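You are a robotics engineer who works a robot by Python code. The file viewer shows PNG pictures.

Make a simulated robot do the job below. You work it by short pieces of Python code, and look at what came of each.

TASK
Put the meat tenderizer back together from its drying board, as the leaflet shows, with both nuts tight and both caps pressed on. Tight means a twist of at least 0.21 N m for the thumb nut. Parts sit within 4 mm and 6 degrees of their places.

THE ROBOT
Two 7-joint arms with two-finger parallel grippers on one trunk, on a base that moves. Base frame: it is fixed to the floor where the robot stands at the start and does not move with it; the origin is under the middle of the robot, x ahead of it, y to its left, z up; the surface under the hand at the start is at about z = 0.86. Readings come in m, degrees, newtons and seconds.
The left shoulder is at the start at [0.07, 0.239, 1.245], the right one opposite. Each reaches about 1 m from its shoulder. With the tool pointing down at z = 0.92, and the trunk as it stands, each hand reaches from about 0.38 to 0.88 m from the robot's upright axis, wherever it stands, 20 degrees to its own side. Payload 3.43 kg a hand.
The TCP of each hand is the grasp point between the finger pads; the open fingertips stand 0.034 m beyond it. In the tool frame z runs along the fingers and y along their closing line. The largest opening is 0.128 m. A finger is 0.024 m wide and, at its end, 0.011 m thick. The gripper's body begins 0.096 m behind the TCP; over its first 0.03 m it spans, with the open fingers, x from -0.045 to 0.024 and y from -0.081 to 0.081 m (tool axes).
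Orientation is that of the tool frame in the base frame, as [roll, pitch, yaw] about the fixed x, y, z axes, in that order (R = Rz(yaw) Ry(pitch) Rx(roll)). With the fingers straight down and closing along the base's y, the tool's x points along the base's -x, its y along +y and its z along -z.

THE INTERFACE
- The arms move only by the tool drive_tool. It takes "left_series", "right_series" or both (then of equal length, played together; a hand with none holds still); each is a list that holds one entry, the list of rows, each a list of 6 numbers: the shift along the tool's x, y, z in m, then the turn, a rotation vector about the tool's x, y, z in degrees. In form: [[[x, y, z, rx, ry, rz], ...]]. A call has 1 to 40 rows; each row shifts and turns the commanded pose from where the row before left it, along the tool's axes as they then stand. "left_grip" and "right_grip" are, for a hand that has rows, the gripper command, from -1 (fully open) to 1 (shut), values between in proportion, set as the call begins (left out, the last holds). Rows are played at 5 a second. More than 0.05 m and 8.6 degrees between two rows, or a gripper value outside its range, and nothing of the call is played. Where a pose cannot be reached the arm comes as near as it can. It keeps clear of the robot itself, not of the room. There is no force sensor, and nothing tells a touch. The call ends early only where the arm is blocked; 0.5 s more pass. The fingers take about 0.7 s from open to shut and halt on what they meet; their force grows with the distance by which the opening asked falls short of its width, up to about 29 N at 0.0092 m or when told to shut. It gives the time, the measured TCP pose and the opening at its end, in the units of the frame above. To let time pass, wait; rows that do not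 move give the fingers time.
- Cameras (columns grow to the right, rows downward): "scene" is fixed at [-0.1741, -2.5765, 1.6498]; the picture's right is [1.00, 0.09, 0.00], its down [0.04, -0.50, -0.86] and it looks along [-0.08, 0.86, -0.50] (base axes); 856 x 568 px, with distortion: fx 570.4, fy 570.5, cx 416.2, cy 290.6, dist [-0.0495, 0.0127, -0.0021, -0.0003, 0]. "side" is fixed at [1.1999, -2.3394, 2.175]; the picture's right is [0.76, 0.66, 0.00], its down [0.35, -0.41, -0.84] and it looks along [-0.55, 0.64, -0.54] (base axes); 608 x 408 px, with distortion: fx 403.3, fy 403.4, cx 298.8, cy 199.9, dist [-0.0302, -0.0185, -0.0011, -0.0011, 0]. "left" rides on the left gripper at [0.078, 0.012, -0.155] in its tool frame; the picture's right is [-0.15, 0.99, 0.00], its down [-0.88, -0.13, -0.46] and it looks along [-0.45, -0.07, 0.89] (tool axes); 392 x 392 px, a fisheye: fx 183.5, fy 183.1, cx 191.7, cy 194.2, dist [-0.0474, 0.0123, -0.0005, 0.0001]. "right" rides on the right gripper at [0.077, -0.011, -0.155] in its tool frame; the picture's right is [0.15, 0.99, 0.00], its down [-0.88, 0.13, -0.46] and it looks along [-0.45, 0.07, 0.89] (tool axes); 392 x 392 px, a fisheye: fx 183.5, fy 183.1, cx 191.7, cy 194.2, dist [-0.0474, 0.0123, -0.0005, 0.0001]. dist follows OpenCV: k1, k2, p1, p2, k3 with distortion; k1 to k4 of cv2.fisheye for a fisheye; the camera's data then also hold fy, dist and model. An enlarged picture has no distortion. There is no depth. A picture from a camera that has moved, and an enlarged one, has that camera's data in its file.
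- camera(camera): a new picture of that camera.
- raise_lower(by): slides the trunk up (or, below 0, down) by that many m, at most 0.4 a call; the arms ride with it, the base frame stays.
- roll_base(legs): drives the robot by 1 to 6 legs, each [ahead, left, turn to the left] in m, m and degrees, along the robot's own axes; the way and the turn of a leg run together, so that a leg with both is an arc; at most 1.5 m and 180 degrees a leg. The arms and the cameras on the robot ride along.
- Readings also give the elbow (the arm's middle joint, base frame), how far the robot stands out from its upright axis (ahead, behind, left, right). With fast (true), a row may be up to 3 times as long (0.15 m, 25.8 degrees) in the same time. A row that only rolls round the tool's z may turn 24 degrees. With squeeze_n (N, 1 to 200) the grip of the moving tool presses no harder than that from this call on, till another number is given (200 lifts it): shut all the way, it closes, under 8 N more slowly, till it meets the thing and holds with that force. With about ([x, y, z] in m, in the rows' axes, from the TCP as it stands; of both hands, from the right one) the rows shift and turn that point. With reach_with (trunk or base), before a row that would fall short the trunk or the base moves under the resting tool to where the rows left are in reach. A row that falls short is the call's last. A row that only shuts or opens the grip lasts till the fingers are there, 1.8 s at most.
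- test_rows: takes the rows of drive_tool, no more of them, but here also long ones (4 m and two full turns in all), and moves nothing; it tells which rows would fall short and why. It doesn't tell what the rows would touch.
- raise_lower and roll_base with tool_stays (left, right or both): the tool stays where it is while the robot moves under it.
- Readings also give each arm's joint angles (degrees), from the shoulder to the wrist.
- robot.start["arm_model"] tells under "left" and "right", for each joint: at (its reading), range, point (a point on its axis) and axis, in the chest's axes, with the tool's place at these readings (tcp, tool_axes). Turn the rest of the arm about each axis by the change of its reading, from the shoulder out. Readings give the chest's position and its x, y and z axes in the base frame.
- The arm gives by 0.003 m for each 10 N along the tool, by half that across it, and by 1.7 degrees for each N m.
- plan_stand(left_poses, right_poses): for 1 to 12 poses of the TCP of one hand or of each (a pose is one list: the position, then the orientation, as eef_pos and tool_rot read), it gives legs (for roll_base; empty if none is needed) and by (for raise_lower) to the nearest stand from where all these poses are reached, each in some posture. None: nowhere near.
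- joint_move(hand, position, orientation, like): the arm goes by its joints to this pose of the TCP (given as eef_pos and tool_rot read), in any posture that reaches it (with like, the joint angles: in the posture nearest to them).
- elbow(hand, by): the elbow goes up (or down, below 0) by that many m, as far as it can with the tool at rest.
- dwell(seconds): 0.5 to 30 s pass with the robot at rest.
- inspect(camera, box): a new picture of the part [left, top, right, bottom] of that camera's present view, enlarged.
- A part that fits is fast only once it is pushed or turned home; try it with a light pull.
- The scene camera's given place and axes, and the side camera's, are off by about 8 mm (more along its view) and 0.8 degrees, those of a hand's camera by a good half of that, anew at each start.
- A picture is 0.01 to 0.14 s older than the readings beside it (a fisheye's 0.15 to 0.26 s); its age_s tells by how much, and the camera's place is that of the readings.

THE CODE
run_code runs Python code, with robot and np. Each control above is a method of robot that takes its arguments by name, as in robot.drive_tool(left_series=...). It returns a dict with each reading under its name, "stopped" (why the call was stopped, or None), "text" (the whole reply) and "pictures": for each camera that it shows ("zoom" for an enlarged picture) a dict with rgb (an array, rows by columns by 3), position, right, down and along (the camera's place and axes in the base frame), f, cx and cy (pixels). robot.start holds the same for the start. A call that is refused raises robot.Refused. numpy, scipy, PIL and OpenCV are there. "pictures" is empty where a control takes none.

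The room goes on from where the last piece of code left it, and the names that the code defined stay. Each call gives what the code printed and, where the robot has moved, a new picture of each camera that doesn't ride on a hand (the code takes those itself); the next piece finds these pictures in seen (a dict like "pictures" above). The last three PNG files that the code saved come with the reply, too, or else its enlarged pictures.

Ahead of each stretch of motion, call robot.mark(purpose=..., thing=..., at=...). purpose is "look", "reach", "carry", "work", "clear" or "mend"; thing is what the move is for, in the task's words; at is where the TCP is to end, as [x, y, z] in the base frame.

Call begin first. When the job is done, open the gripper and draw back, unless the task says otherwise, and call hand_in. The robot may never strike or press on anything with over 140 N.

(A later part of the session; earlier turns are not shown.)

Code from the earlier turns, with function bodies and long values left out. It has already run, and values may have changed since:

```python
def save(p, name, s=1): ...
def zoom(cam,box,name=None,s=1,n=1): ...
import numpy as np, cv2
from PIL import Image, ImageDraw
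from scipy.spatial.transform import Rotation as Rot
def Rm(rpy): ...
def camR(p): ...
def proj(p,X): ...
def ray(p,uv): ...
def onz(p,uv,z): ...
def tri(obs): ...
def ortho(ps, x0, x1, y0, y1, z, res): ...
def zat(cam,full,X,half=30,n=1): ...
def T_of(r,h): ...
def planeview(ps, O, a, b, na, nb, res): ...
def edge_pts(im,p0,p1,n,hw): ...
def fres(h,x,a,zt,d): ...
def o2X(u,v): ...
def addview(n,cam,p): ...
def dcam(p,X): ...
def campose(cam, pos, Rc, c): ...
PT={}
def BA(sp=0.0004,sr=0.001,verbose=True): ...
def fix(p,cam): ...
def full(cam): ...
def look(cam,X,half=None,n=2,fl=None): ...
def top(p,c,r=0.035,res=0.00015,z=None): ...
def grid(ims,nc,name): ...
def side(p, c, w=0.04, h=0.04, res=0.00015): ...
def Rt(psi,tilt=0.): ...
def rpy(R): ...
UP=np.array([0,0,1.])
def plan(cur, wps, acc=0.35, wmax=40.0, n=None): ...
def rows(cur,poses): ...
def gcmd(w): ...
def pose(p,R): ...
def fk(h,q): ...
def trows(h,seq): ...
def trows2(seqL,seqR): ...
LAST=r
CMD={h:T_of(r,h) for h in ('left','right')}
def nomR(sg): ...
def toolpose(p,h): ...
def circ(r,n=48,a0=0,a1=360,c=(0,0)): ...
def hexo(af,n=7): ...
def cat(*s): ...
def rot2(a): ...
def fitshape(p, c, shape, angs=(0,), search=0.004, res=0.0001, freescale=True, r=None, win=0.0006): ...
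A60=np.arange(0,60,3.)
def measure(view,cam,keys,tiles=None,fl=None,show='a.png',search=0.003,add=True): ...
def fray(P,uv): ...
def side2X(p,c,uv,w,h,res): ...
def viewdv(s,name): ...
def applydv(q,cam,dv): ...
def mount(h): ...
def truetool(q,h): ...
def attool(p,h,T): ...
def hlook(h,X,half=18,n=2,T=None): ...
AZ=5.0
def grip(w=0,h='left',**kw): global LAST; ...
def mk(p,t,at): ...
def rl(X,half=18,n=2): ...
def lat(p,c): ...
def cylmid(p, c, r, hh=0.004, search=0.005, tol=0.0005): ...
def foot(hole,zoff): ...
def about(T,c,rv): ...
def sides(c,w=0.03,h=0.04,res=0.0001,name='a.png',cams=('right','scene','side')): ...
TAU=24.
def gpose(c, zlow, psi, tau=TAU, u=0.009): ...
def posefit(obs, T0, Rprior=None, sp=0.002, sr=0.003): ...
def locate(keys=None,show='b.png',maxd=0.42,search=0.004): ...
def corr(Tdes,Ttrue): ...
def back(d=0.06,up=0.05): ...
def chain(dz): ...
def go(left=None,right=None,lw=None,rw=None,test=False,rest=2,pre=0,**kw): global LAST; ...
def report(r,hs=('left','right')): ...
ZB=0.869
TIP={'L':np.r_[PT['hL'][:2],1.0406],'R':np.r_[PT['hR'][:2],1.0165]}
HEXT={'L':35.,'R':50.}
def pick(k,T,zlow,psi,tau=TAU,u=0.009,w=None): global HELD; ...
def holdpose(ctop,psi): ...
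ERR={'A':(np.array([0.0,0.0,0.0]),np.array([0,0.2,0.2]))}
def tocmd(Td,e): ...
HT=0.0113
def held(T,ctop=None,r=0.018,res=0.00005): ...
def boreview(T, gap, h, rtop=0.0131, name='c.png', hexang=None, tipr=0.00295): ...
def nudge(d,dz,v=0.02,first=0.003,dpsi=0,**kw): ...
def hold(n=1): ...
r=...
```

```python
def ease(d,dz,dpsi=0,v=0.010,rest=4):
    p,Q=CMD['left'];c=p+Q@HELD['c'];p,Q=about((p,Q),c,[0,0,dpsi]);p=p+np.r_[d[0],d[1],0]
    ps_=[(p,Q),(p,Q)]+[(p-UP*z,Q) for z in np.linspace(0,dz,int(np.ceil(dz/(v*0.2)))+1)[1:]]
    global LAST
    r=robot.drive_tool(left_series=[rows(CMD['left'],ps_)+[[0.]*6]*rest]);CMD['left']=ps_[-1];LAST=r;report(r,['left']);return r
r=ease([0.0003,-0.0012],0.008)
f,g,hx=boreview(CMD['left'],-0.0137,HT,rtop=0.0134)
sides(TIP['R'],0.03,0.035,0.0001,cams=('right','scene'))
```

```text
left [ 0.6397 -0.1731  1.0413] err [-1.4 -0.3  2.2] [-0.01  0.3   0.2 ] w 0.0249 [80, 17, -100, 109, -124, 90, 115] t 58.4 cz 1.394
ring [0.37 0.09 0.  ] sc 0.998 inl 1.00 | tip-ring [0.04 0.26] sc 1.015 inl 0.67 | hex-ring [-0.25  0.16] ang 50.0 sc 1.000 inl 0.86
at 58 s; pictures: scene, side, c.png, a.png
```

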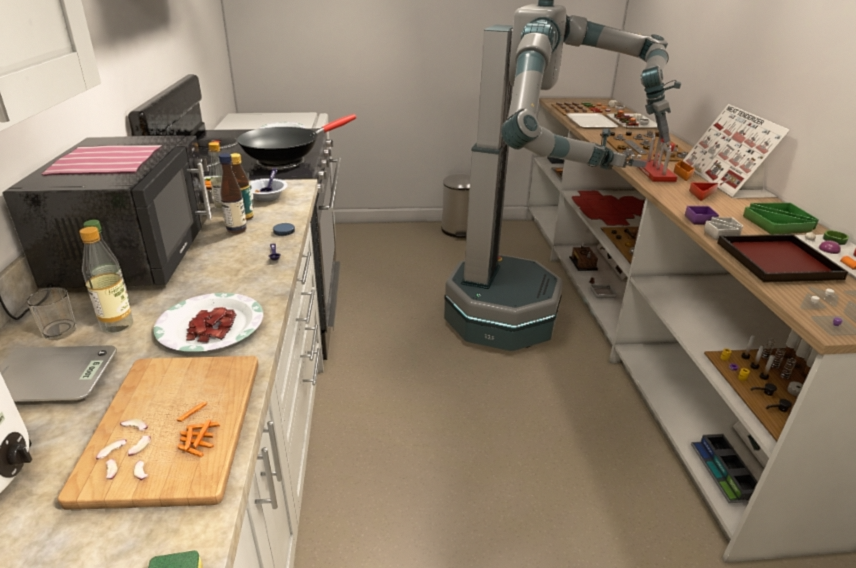

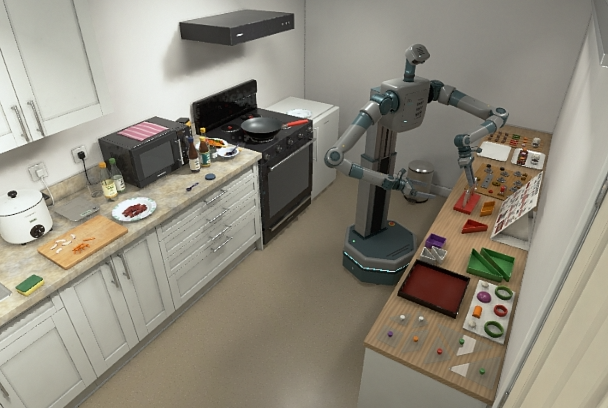

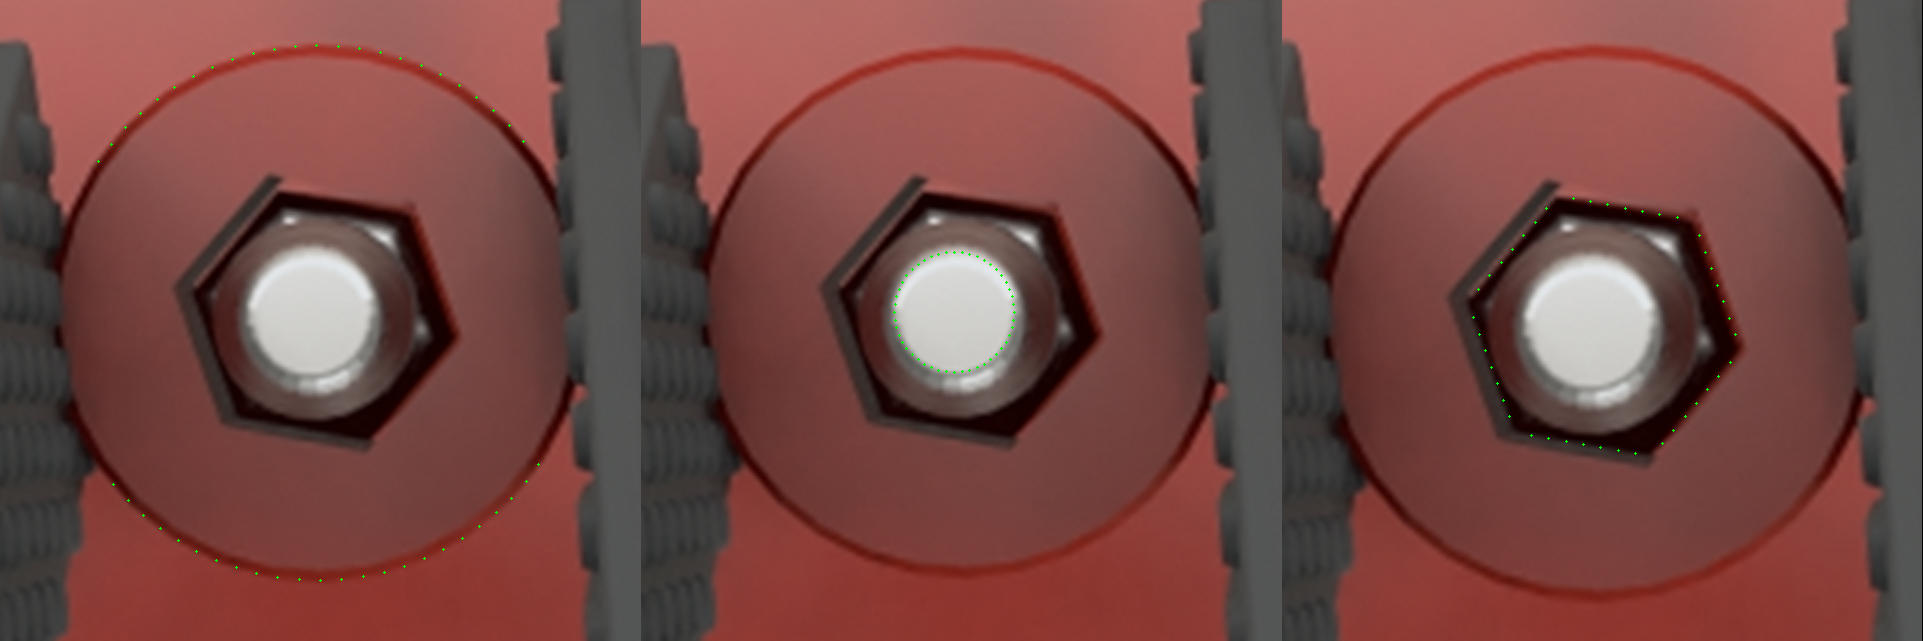

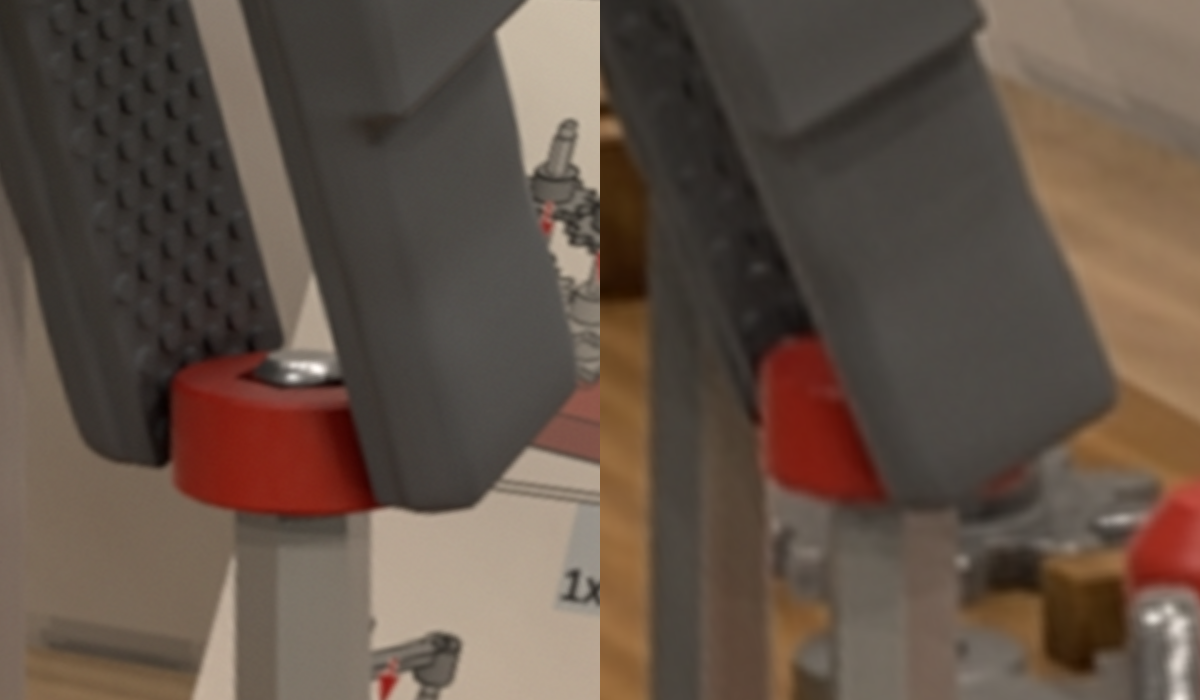

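```python
p,Q=CMD['left']
r=go(left=[(p-UP*0.100,Q,0.08),(p-UP*0.116,Q,0.03)],rest=3)
sides(PT['hR']+[0,0,0.015],0.035,0.035,0.0001,cams=('right','scene'))
T=locate(maxd=0.45)
```

```text
10 rows left [ 0.6404 -0.1735  0.9244] err [-0.7 -0.7  1.3] [-0.   0.2  0.2] w 0.0249 [72, 15, -107, 100, -134, 82, 116] t 61.1 cz 1.3892
locate ['sp2'] true-cmd [0.3  0.82 1.1 ] [0.03 0.27 0.2 ] sd [0.65 1.76 1.54] max 0.0 | read [-1.2 -0.6  1.7]
at 61 s; pictures: scene, side, a.png, b.png
```

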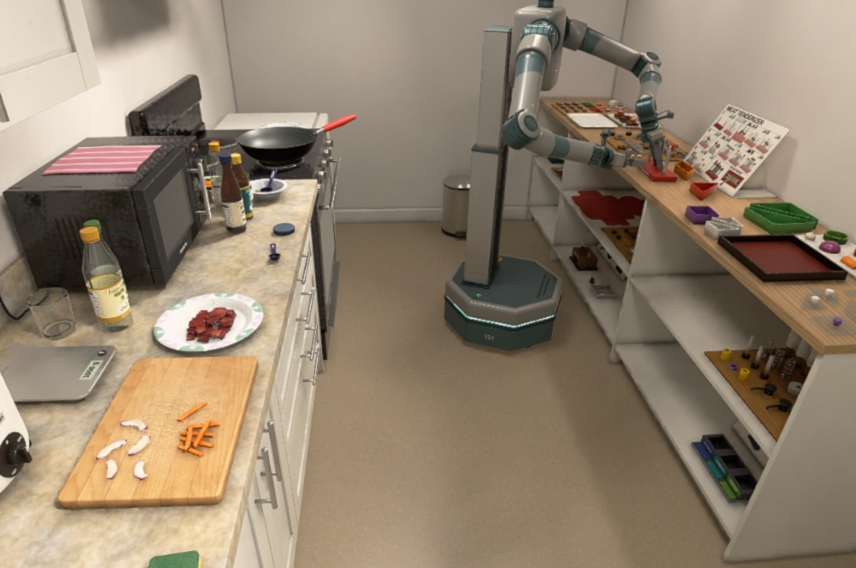

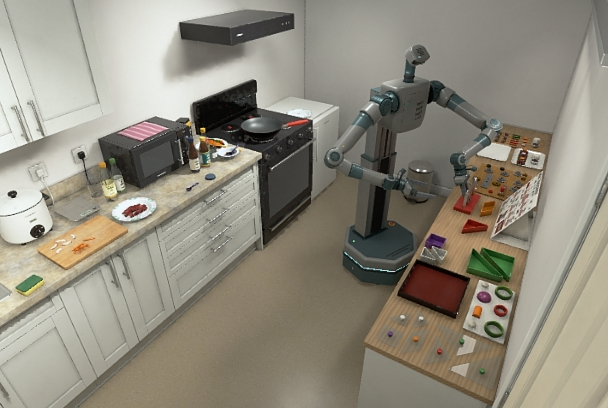

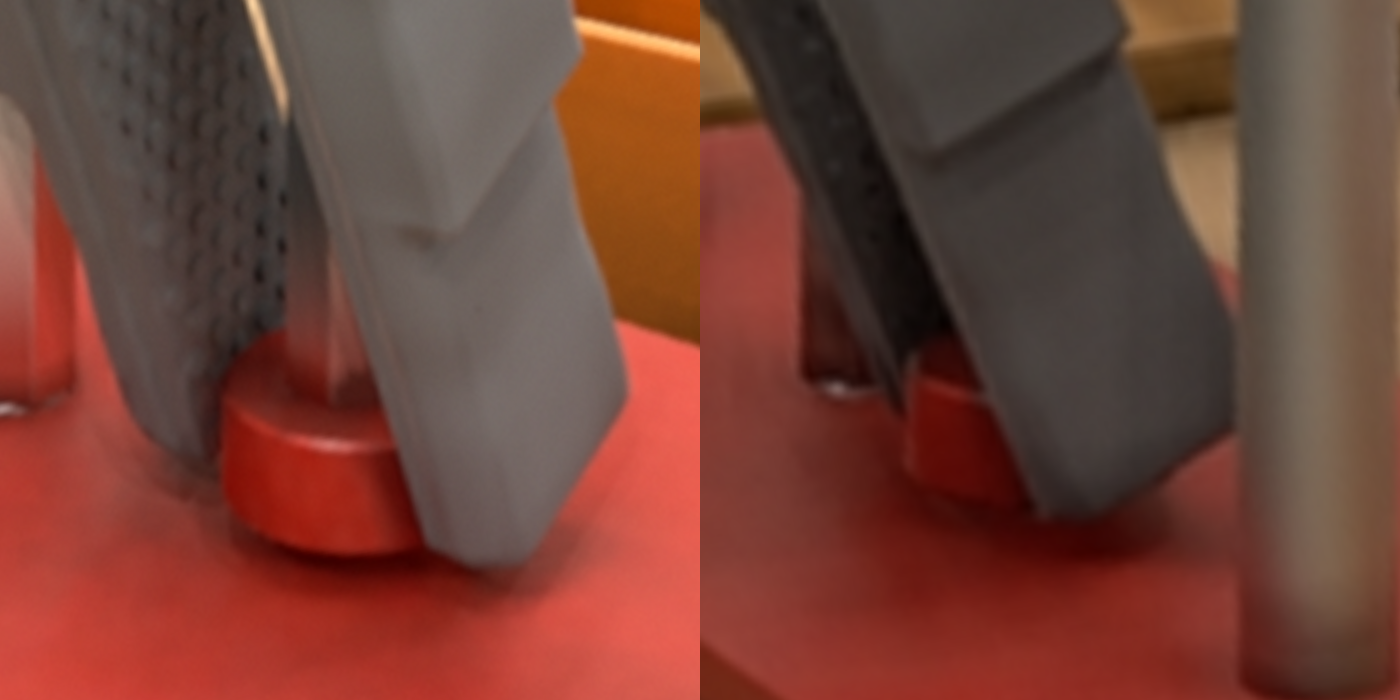

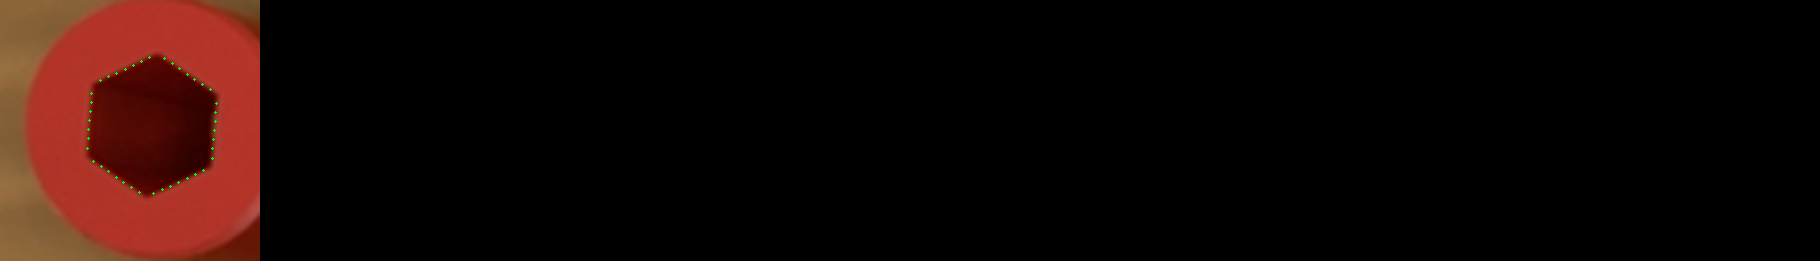

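```python
NORM={'b1':80.8,'b2':10.7,'b3':102.0,'b4':178.3,'b5':104.6,'b6':106.4,'b7':111.3,'b8':89.8,'sp2':85.6}
TARG={'L':95.,'R':110.}
ERR['B']=(np.array([-0.0005,0.0,0.0017]),np.array([-0.05,0.35,0.25]))
ERR['A']=(np.array([0.0,0.0002,0.0015]),np.array([0,0.22,0.2]))
def release(name,w=0.034,d=0.06,up=0.07):
    B,QB=back(d,up);mk('clear',name,B);grip(w)
    go(left=[(B,QB,0.15)],rest=0)
def reach(k,name,psi,zlow,w=0.040,tau=TAU,u=0.009,hov=0.022,via=None):
    Pg,Qg=tocmd(gpose(PT[k],zlow,psi,tau,u),ERR['B']);mk('reach',name,Pg);Hh=Pg+UP*hov;p0,Q0=CMD['left']
    zt=max(p0[2],1.0);Qm=Rot.from_matrix([Q0,Qg]).mean([0.7,0.3]).as_matrix()
    wl=via or [(np.array([p0[0]-0.008,-0.02,zt]),Qm,0.22,0.04)]
    wl=wl+[(Hh+UP*0.05,Qg,0.22,0.04),(Hh,Qg,0.1)]
    go(left=wl,lw=w,rest=4)
    return locate()
release('red spacer')
k='b1';psi=AZ+NORM[k]-TARG['L'];ZL=ZB+0.0075
T=reach(k,'blade',psi,ZL)
sides((PT['hR']+PT['hL'])/2+[0,0,0.075],0.05,0.1,0.00016,cams=('right','scene'))
Image.fromarray(top(hlook('left',PT[k],32,T=T),PT[k],0.04,0.0001)).save('c.png')
```

```text
grip 0.0343 None 61.7
5 rows left [ 0.5827 -0.1792  0.995 ] err [ 1.4 -1.4  1.9] [-0.09  0.19  0.16] w 0.0343 [76, 14, -104, 113, -129, 93, 124] t 63.2 cz 1.3887
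17 rows left [0.5974 0.3464 0.9341] err [-1.6 -1.5  1.4] [0.06 0.43 0.29] w 0.0401 [75, 89, -120, 121, -145, 39, 67] t 68.2 cz 1.391
locate ['b1', 'b2', 'b3', 'b4', 'b6', 'b7', 'g1', 'g2', 'crank', 'ph2', 'ph3', 'ph1', 'nutB'] true-cmd [-1.18 -0.51  0.9 ] [0.03 0.42 0.25] sd [0.1  0.11 0.2 ] max 0.5 | read [-0.2 -1.5  1.4]
at 68 s; pictures: scene, side, b.png, a.png, c.png
```

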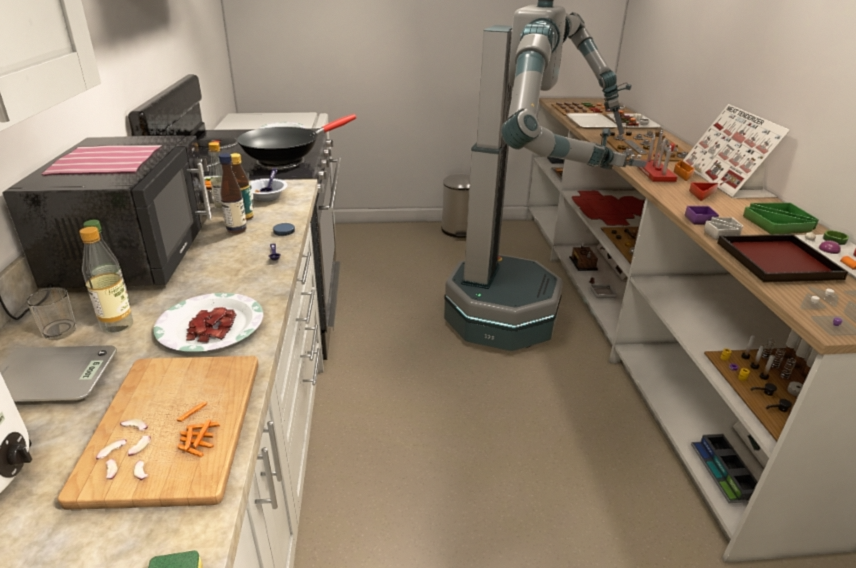

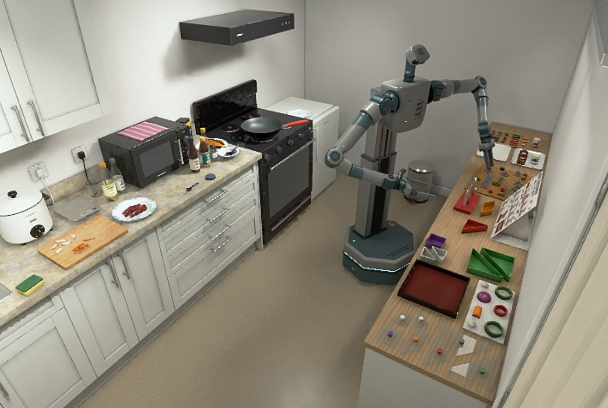

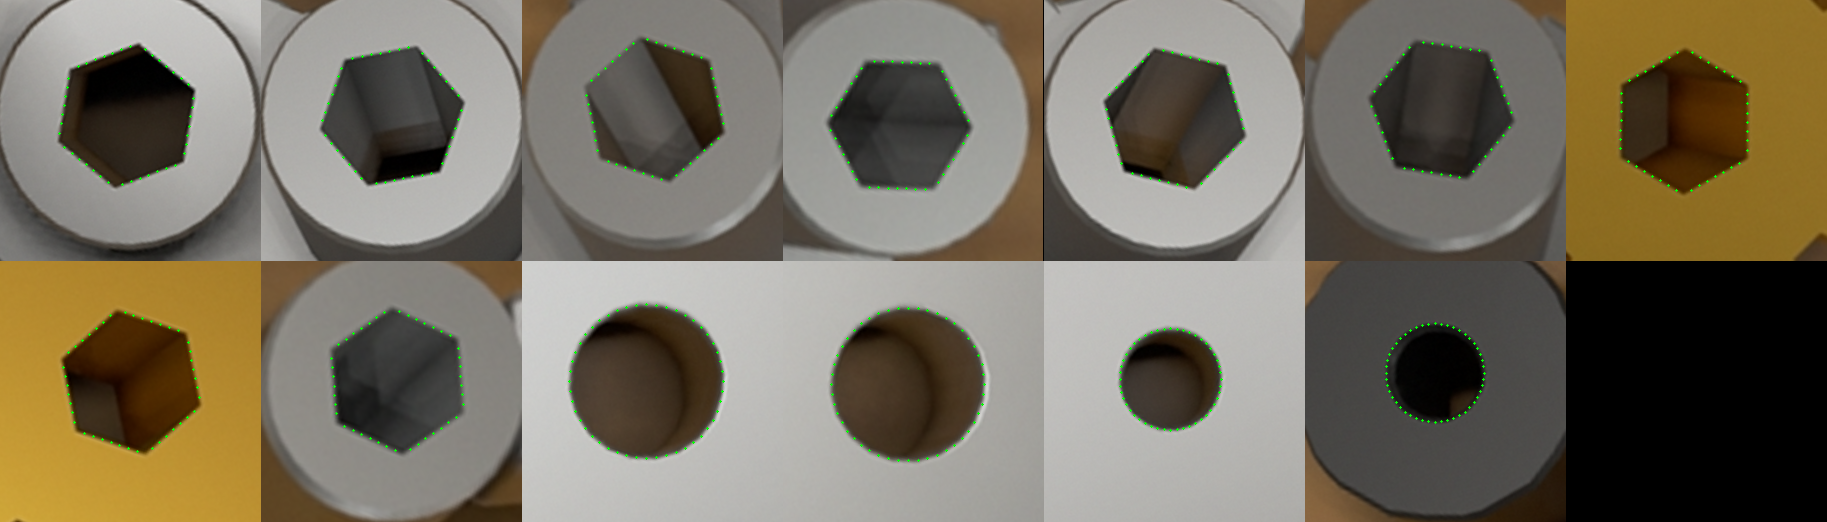

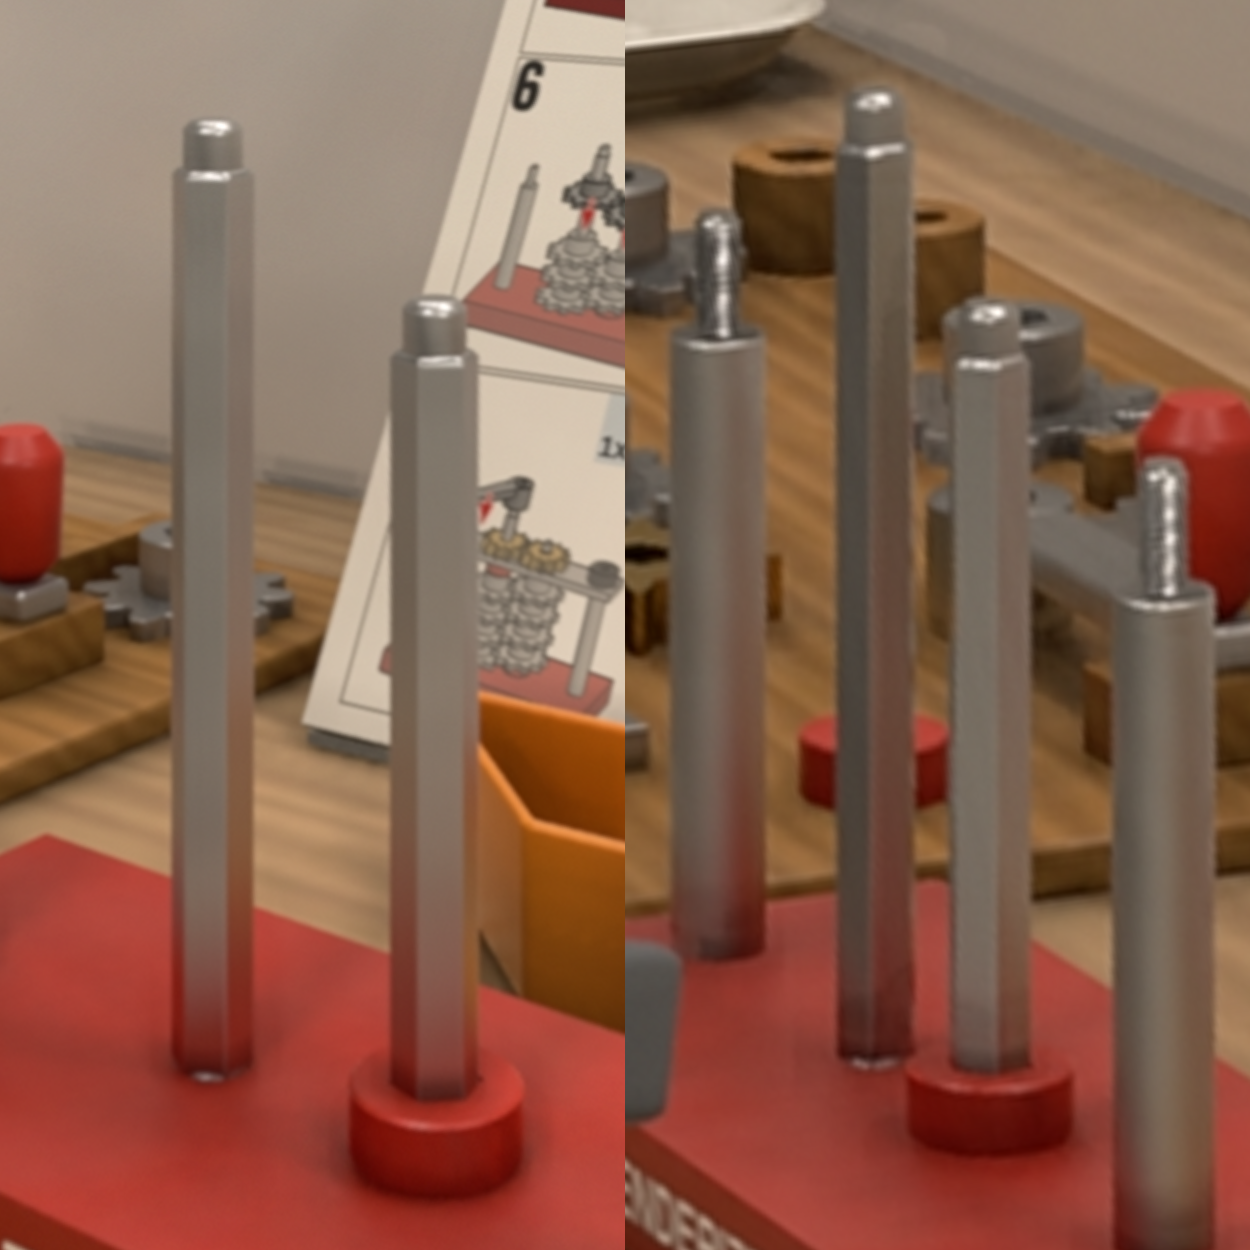

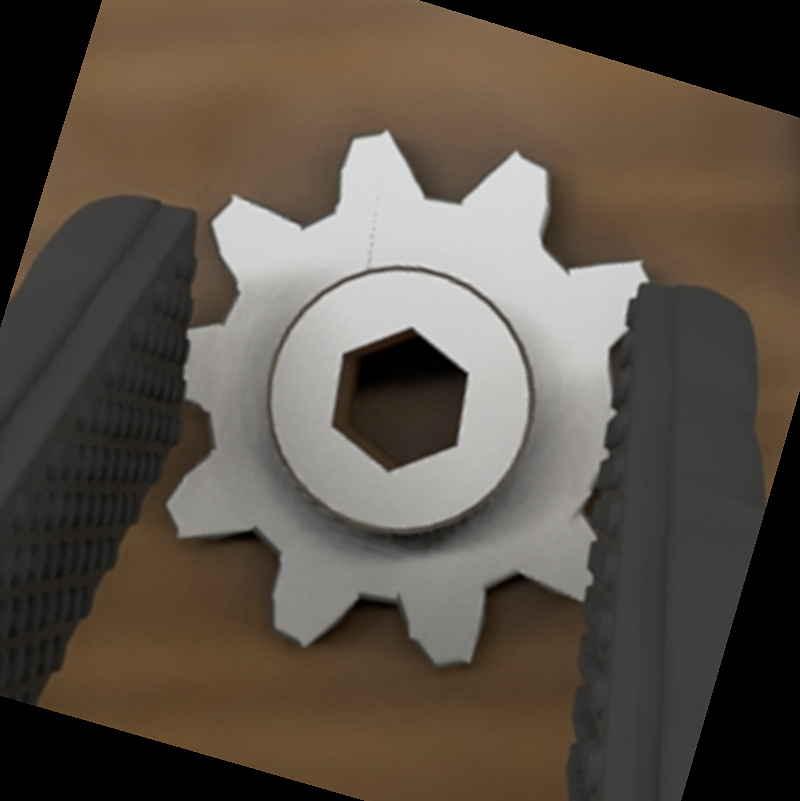

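```python
HB=0.0225
def carry(name,side_,h,seat,psi=AZ,gap=0.004,lift=0.05,e=None,mid=None):
    Hh,Qh=tocmd(holdpose(TIP[side_]+[0,0,h+gap],psi),e or ERR['A']);HELD.update(pp=psi,h=h,side=side_,seat=seat,gap=gap,name=name)
    mk('carry',name,Hh-UP*(TIP[side_][2]+gap-seat));p0,Q0=CMD['left']
    Ht=Hh+UP*(TIP['L'][2]+0.018-TIP[side_][2]-gap)
    wl=[(p0+UP*lift,Q0,0.12,0.025)]+(mid or [])+[(np.array([Ht[0]+(p0[0]-Ht[0])*0.1,0.0,Ht[2]-0.005]),Qh,0.22,0.05),(Ht,Qh,0.2,0.014),(Hh,Qh,0.06)]
    go(left=wl,rest=5)
def bore(gap=None,name='c.png',ring=0.0134):
    gap=HELD['gap'] if gap is None else gap;T=CMD['left'];h=HELD['h'];pp=HELD['pp']
    c=T[0]+T[1]@HELD['c'];p=hlook('left',c,16,4,T=T)
    b=fitshape(p,c,hexo(0.0127),A60,search=0.002,res=0.00005,r=0.012,win=0.00015)
    ct=c-UP*(h+gap)
    g=fitshape(p,ct,circ(0.003),search=0.003,res=0.00005,r=0.012,win=0.0002)
    hx=fitshape(p,g['c']-UP*0.0097,hexo(0.012),A60,search=0.0005,res=0.00005,r=0.012,win=0.00015)
    vis=[b['vis'],g['vis'],hx['vis']];s=''
    if ring:
        f=fitshape(p,c-UP*0.0004,cat(circ(ring,24,pp-55,pp+55),circ(ring,24,pp+125,pp+235)),search=0.002,res=0.00005,r=0.016,win=0.00012)
        vis=[cv2.resize(f['vis'],(480,480))]+vis;s='ring %s sc %.3f inl %.2f'%(((f['c']-c)[:2]*1e3).round(2),f['scale'],f['inl'])
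    print(s,'| bore',((b['c']-c)[:2]*1e3).round(2),'ang %.1f sc %.3f inl %.2f'%(b['ang'],b['scale'],b['inl']))
    print('tip',((g['c']-c)[:2]*1e3).round(2),'sc %.3f inl %.2f'%(g['scale'],g['inl']),'| hex',((hx['c']-c)[:2]*1e3).round(2),'ang %.1f sc %.3f inl %.2f'%(hx['ang'],hx['scale'],hx['inl']))
    grid(vis,4,name);return b,g,hx
Tc=pick(k,T,ZL,psi)
carry('blade','L',HB,0.8858)
b,g,hx=bore()
sides(TIP['L'],0.04,0.035,0.0001,cams=('right','scene'))
```

```text
3 rows left [0.5975 0.3475 0.9118] err [-2.2 -0.9  0.3] [0.04 0.52 0.25] w 0.0401 [73, 87, -121, 118, -149, 37, 71] t 69.3 cz 1.391
grip 0.0255 None 70.1
17 rows left [ 0.6369 -0.1286  1.0889] err [-1.1 -0.2  2.1] [-0.1   0.31  0.16] w 0.0255 [86, 23, -100, 118, -119, 91, 116] t 75.3 cz 1.3897
ring [-0.21  0.08] sc 1.002 inl 0.94 | bore [-0.21  0.1 ] ang 34.9 sc 1.003 inl 1.00
tip [-2.76 -2.55] sc 1.005 inl 0.60 | hex [-2.21 -2.12] ang 14.7 sc 1.002 inl 0.60
at 75 s; pictures: scene, side, c.png, a.png
```

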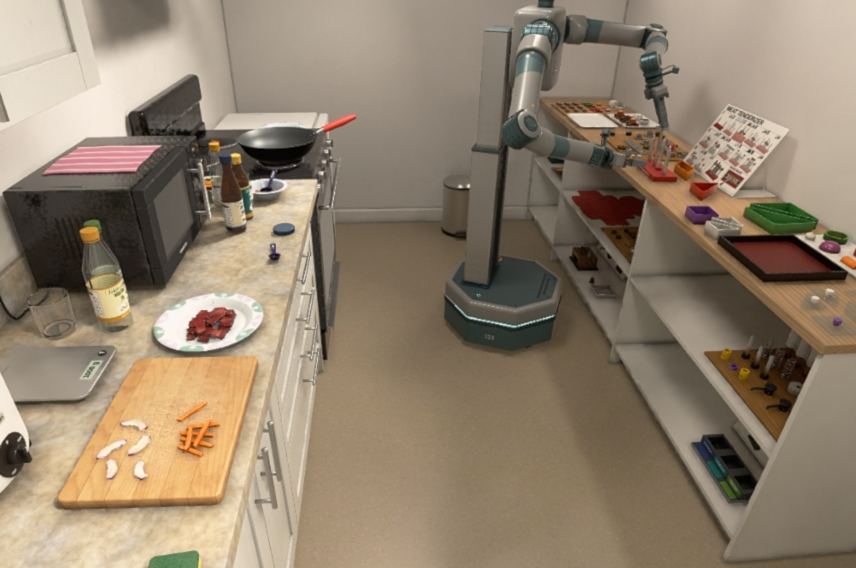

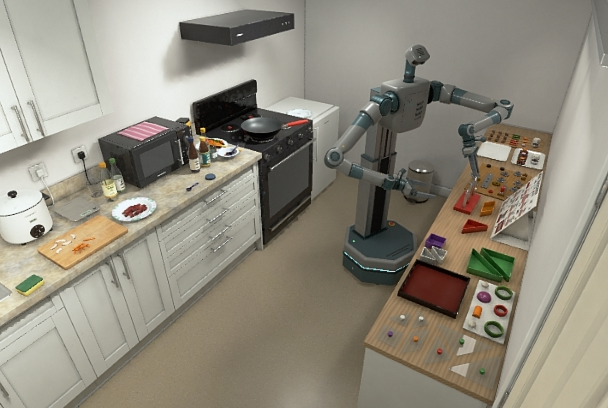

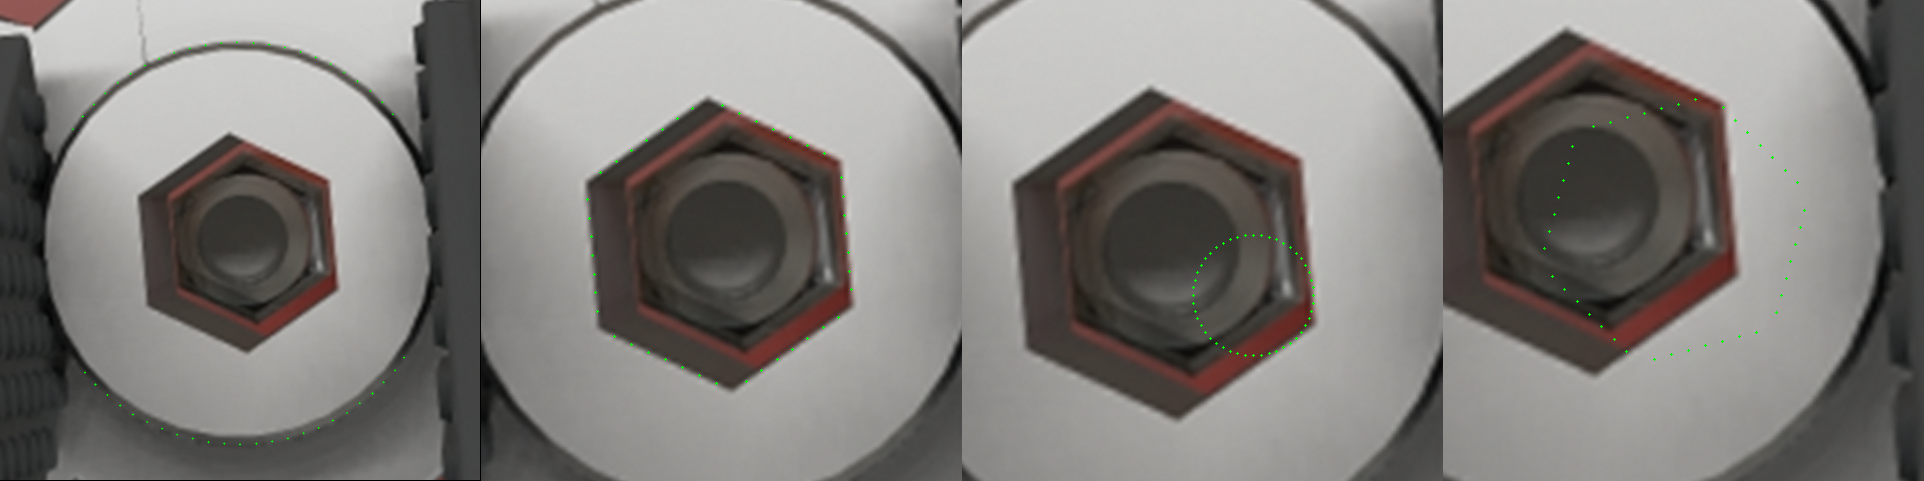

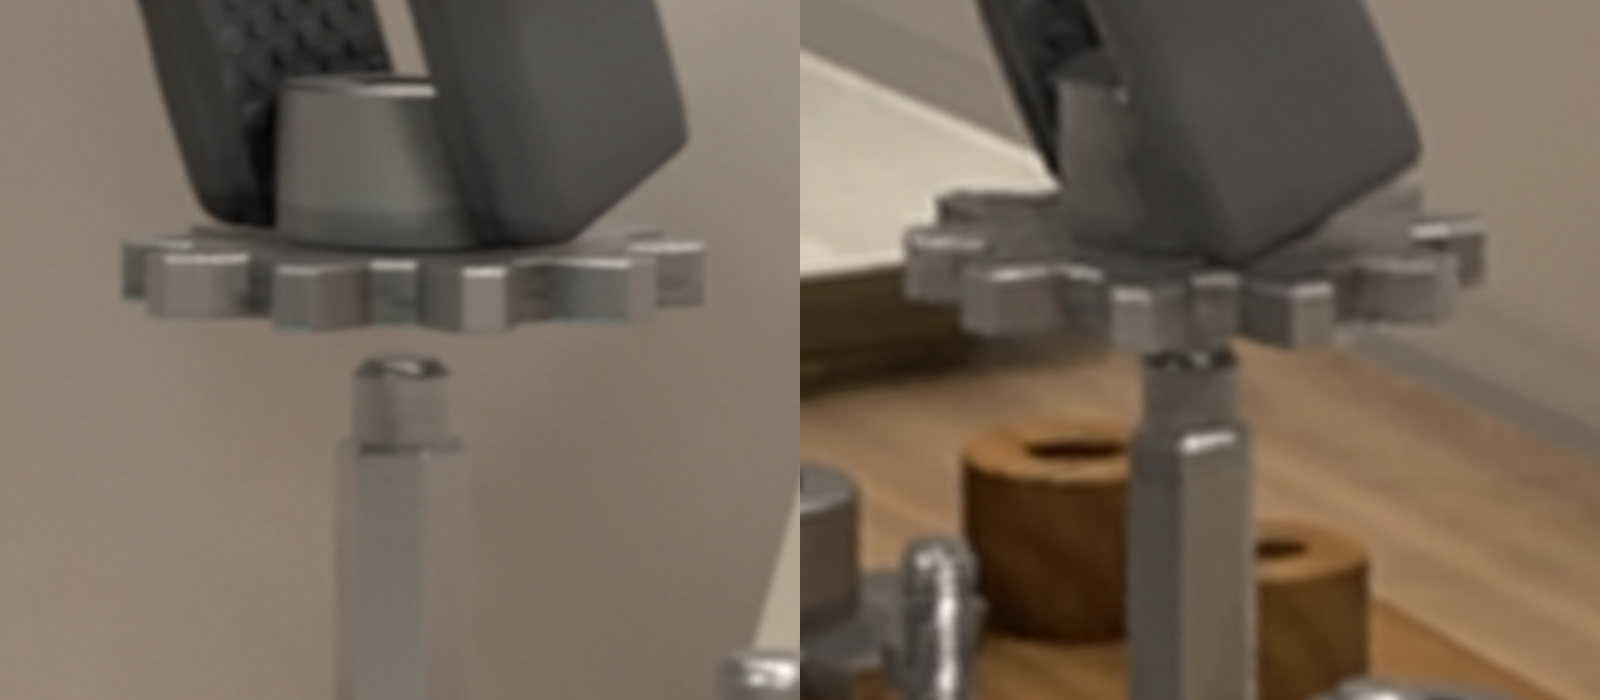

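```python
src=open('/workdir/lib3.py').read()
src=src.replace("win=0.0006):","win=0.0006,mask=None):").replace("    def px(Q):","""    if mask is not None:
        ii,jj=np.meshgrid(np.arange(im.shape[0]),np.arange(im.shape[1]),indexing='ij')
        mm=mask(np.stack([c[0]+r-ii*res,c[1]+r-jj*res,np.full(ii.shape,c[2])],-1))[...,None];gx=gx*mm;gy=gy*mm
    def px(Q):""").replace("w=np.minimum(w/np.median(w),1)","w=np.minimum(w/(np.median(w[w>0])+1e-9),1)")
open('/workdir/lib3.py','w').write(src);exec(src)
def bore(gap=None,name='c.png',ring=0.0134,ang=None):
    gap=HELD['gap'] if gap is None else gap;T=CMD['left'];h=HELD['h'];pp=HELD['pp']
    c=T[0]+T[1]@HELD['c'];p=hlook('left',c,16,4,T=T);s='';vis=[]
    b=fitshape(p,c,hexo(0.0127),A60,search=0.002,res=0.00005,r=0.011,win=0.00015);bc,ba=b['c'],b['ang']
    if ring:
        f=fitshape(p,c-UP*0.0004,cat(circ(ring,24,pp-55,pp+55),circ(ring,24,pp+125,pp+235)),search=0.002,res=0.00005,r=0.016,win=0.00012)
        vis=[cv2.resize(f['vis'],(440,440))];s='ring %s sc %.3f inl %.2f'%(((f['c']-c)[:2]*1e3).round(2),f['scale'],f['inl'])
        if b['inl']<0.85 or abs(b['scale']-1)>0.015: bc=f['c']+UP*0.0004;ba=ang if ang is not None else HEXT[HELD['side']]
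    o=p['position'];Nn=np.array([[np.cos(a),np.sin(a)] for a in np.radians(ba+60*np.arange(6))])
    def mask(X):
        m=np.ones(X.shape[:2],bool)
        for z in (c[2],c[2]-h):
            if z>X[0,0,2]:
                Y=o+(X-o)*((z-o[2])/(X[...,2:]-o[2]));m&=((Y[...,:2]-bc[:2])@Nn.T).max(-1)<0.0061
        return m
    ct=c-UP*(h+gap)
    hx=fitshape(p,ct-UP*0.0097,hexo(0.012),np.arange(-12,13,2.)+HEXT[HELD['side']],search=0.003,res=0.00005,r=0.011,win=0.00015,mask=mask,freescale=False)
    g=fitshape(p,ct-UP*0.0003,circ(0.0033),search=0.003,res=0.00005,r=0.011,win=0.00015,mask=mask)
    print(s,'| bore',((b['c']-c)[:2]*1e3).round(2),'ang %.1f sc %.3f inl %.2f'%(b['ang'],b['scale'],b['inl']))
    d=(hx['c']-bc)[:2]
    print('tip-bore',((g['c']-bc)[:2]*1e3).round(2),'sc %.3f inl %.2f'%(g['scale'],g['inl']),'| hex-bore',(d*1e3).round(2),'ang %.1f inl %.2f'%(hx['ang'],hx['inl']))
    grid(vis+[b['vis'],g['vis'],hx['vis']],4,name);return d,(hx['ang']-ba+30)%60-30
d,da=bore(0.0057)
```

```text
ring [-0.21  0.08] sc 1.001 inl 0.94 | bore [-0.21  0.1 ] ang 34.9 sc 1.003 inl 1.00
tip-bore [-0.26  1.63] sc 1.042 inl 0.65 | hex-bore [-0.25  1.66] ang 34.9 inl 0.83
at 75 s; pictures: c.png
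```

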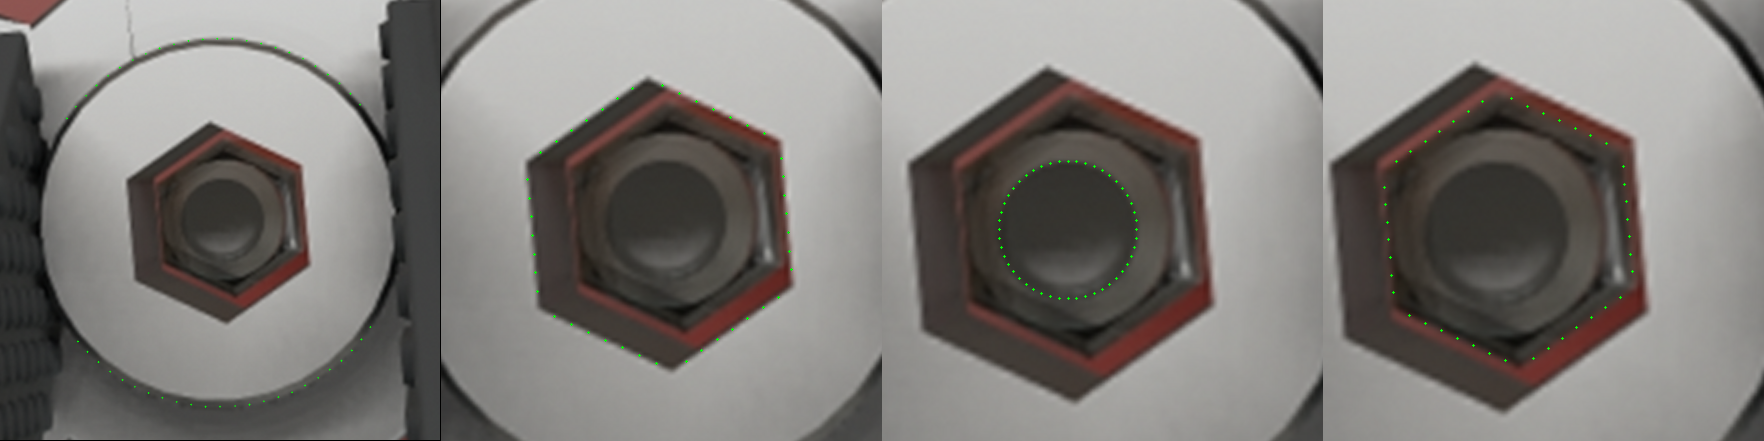

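```python
def engage(d,da=0,gap=None,depth=0.014):
    gap=HELD['gap'] if gap is None else gap
    p,Q=CMD['left'];c=p+Q@HELD['c'];p,Q=about((p,Q),c,[0,0,da]);p=p+np.r_[d[0],d[1],0]
    zs=list(np.linspace(0,gap+0.006,4)[1:]); zs=[0.0005]+zs+list(np.arange(gap+0.008,gap+depth+1e-6,0.002))
    ps_=[(p-UP*z,Q) for z in zs]
    r=robot.drive_tool(left_series=[rows(CMD['left'],ps_)+[[0.]*6]*3]);CMD['left']=ps_[-1];report(r,['left']);HELD['gap']=gap-zs[-1]
engage(d,0,0.0057)
d,da=bore()
sides(TIP['L'],0.04,0.035,0.0001,cams=('right','scene'))
```

```text
left [ 0.6388 -0.128   1.0692] err [ 1.1 -1.2  2.1] [-0.01  0.32  0.2 ] w 0.0255 [84, 23, -101, 117, -122, 90, 116] t 77.6 cz 1.3897
ring [-0.21  0.08] sc 1.002 inl 0.90 | bore [-0.21  0.11] ang 34.9 sc 1.001 inl 1.00
tip-bore [-0.02 -0.51] sc 1.018 inl 0.46 | hex-bore [-0.17 -0.3 ] ang 34.6 inl 0.64
at 78 s; pictures: scene, side, c.png, a.png
```

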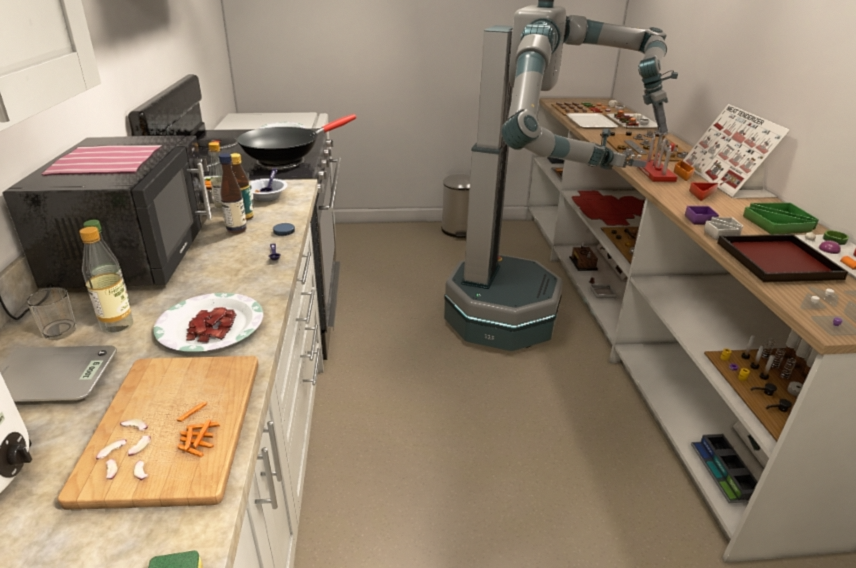

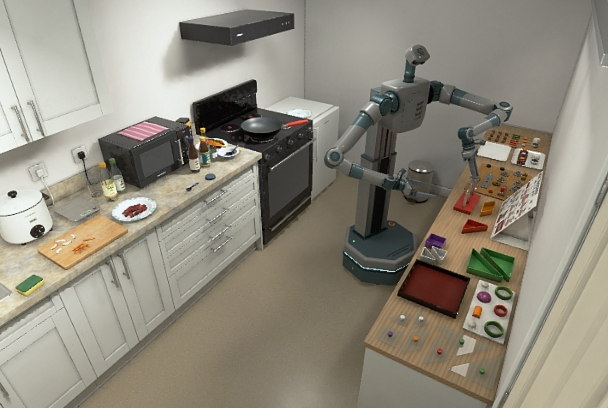

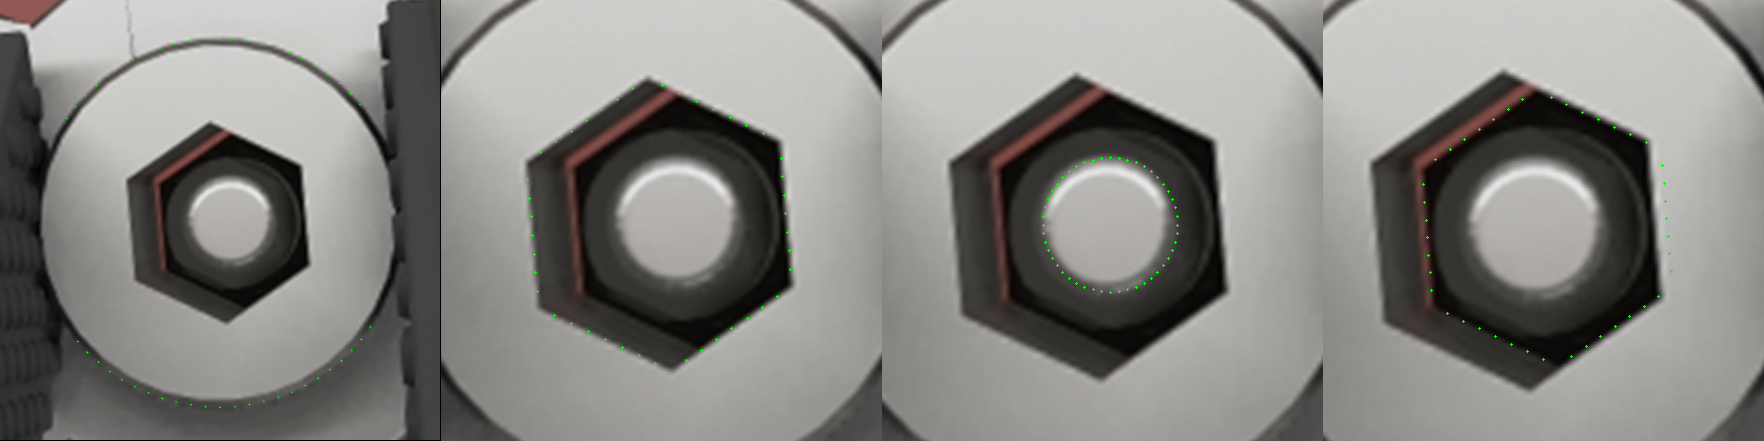

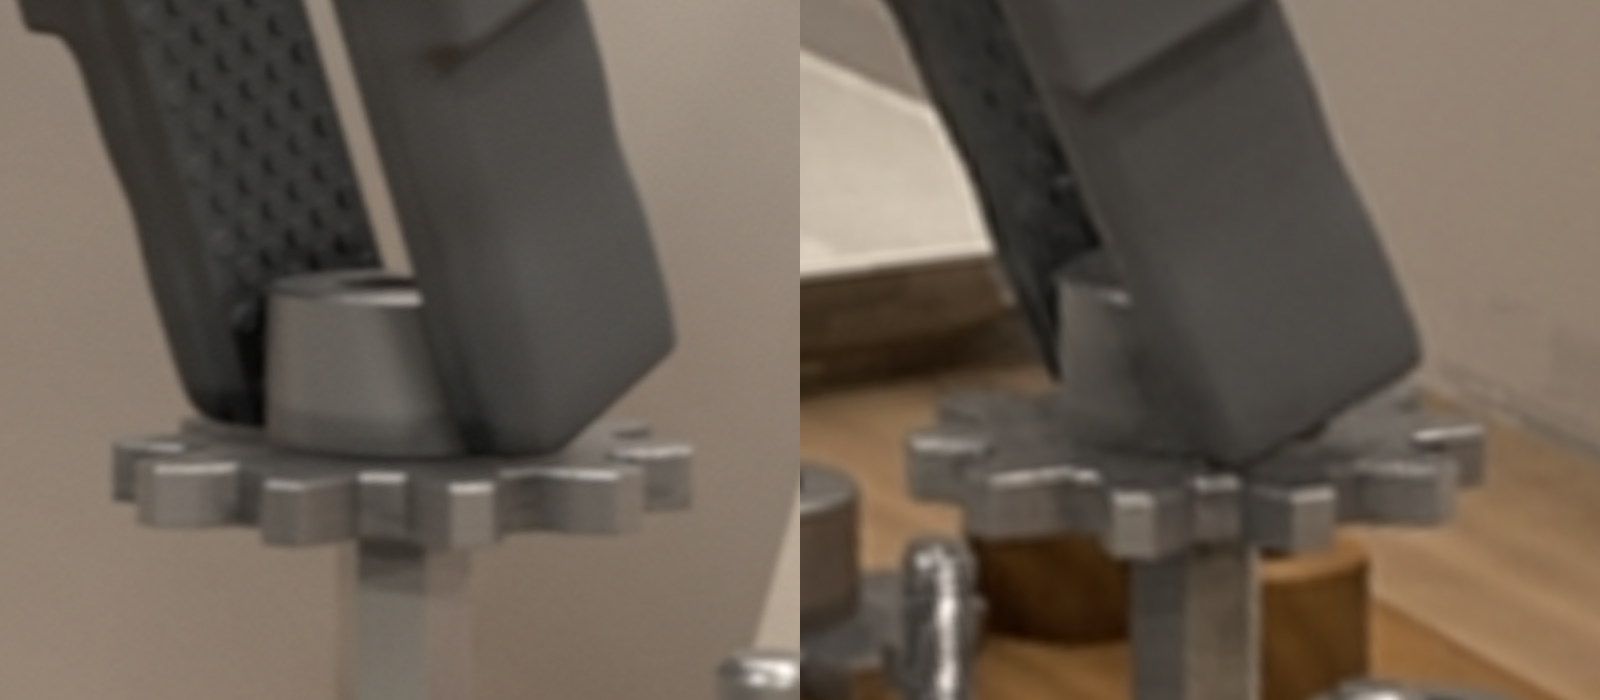

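```python
def down(extra=0.0,gap=None):
    gap=HELD['gap'] if gap is None else gap;dz=TIP[HELD['side']][2]+gap-HELD['seat']-0.0008+extra;p,Q=CMD['left']
    go(left=[(p-UP*(dz-0.012),Q,0.08),(p-UP*dz,Q,0.03)] if dz>0.02 else [(p-UP*dz,Q,0.03)],rest=3)
    c=np.r_[TIP[HELD['side']][:2],HELD['seat']+0.01];sides(c,0.045,0.035,0.0001,cams=('right','scene'))
down(gap=-0.0146)
```

```text
11 rows left [ 0.637  -0.1283  0.9314] err [-0.7 -1.5  3.7] [-0.18  0.2   0.22] w 0.0255 [73, 21, -109, 107, -135, 82, 117] t 80.5 cz 1.3885
at 81 s; pictures: scene, side, a.png
```

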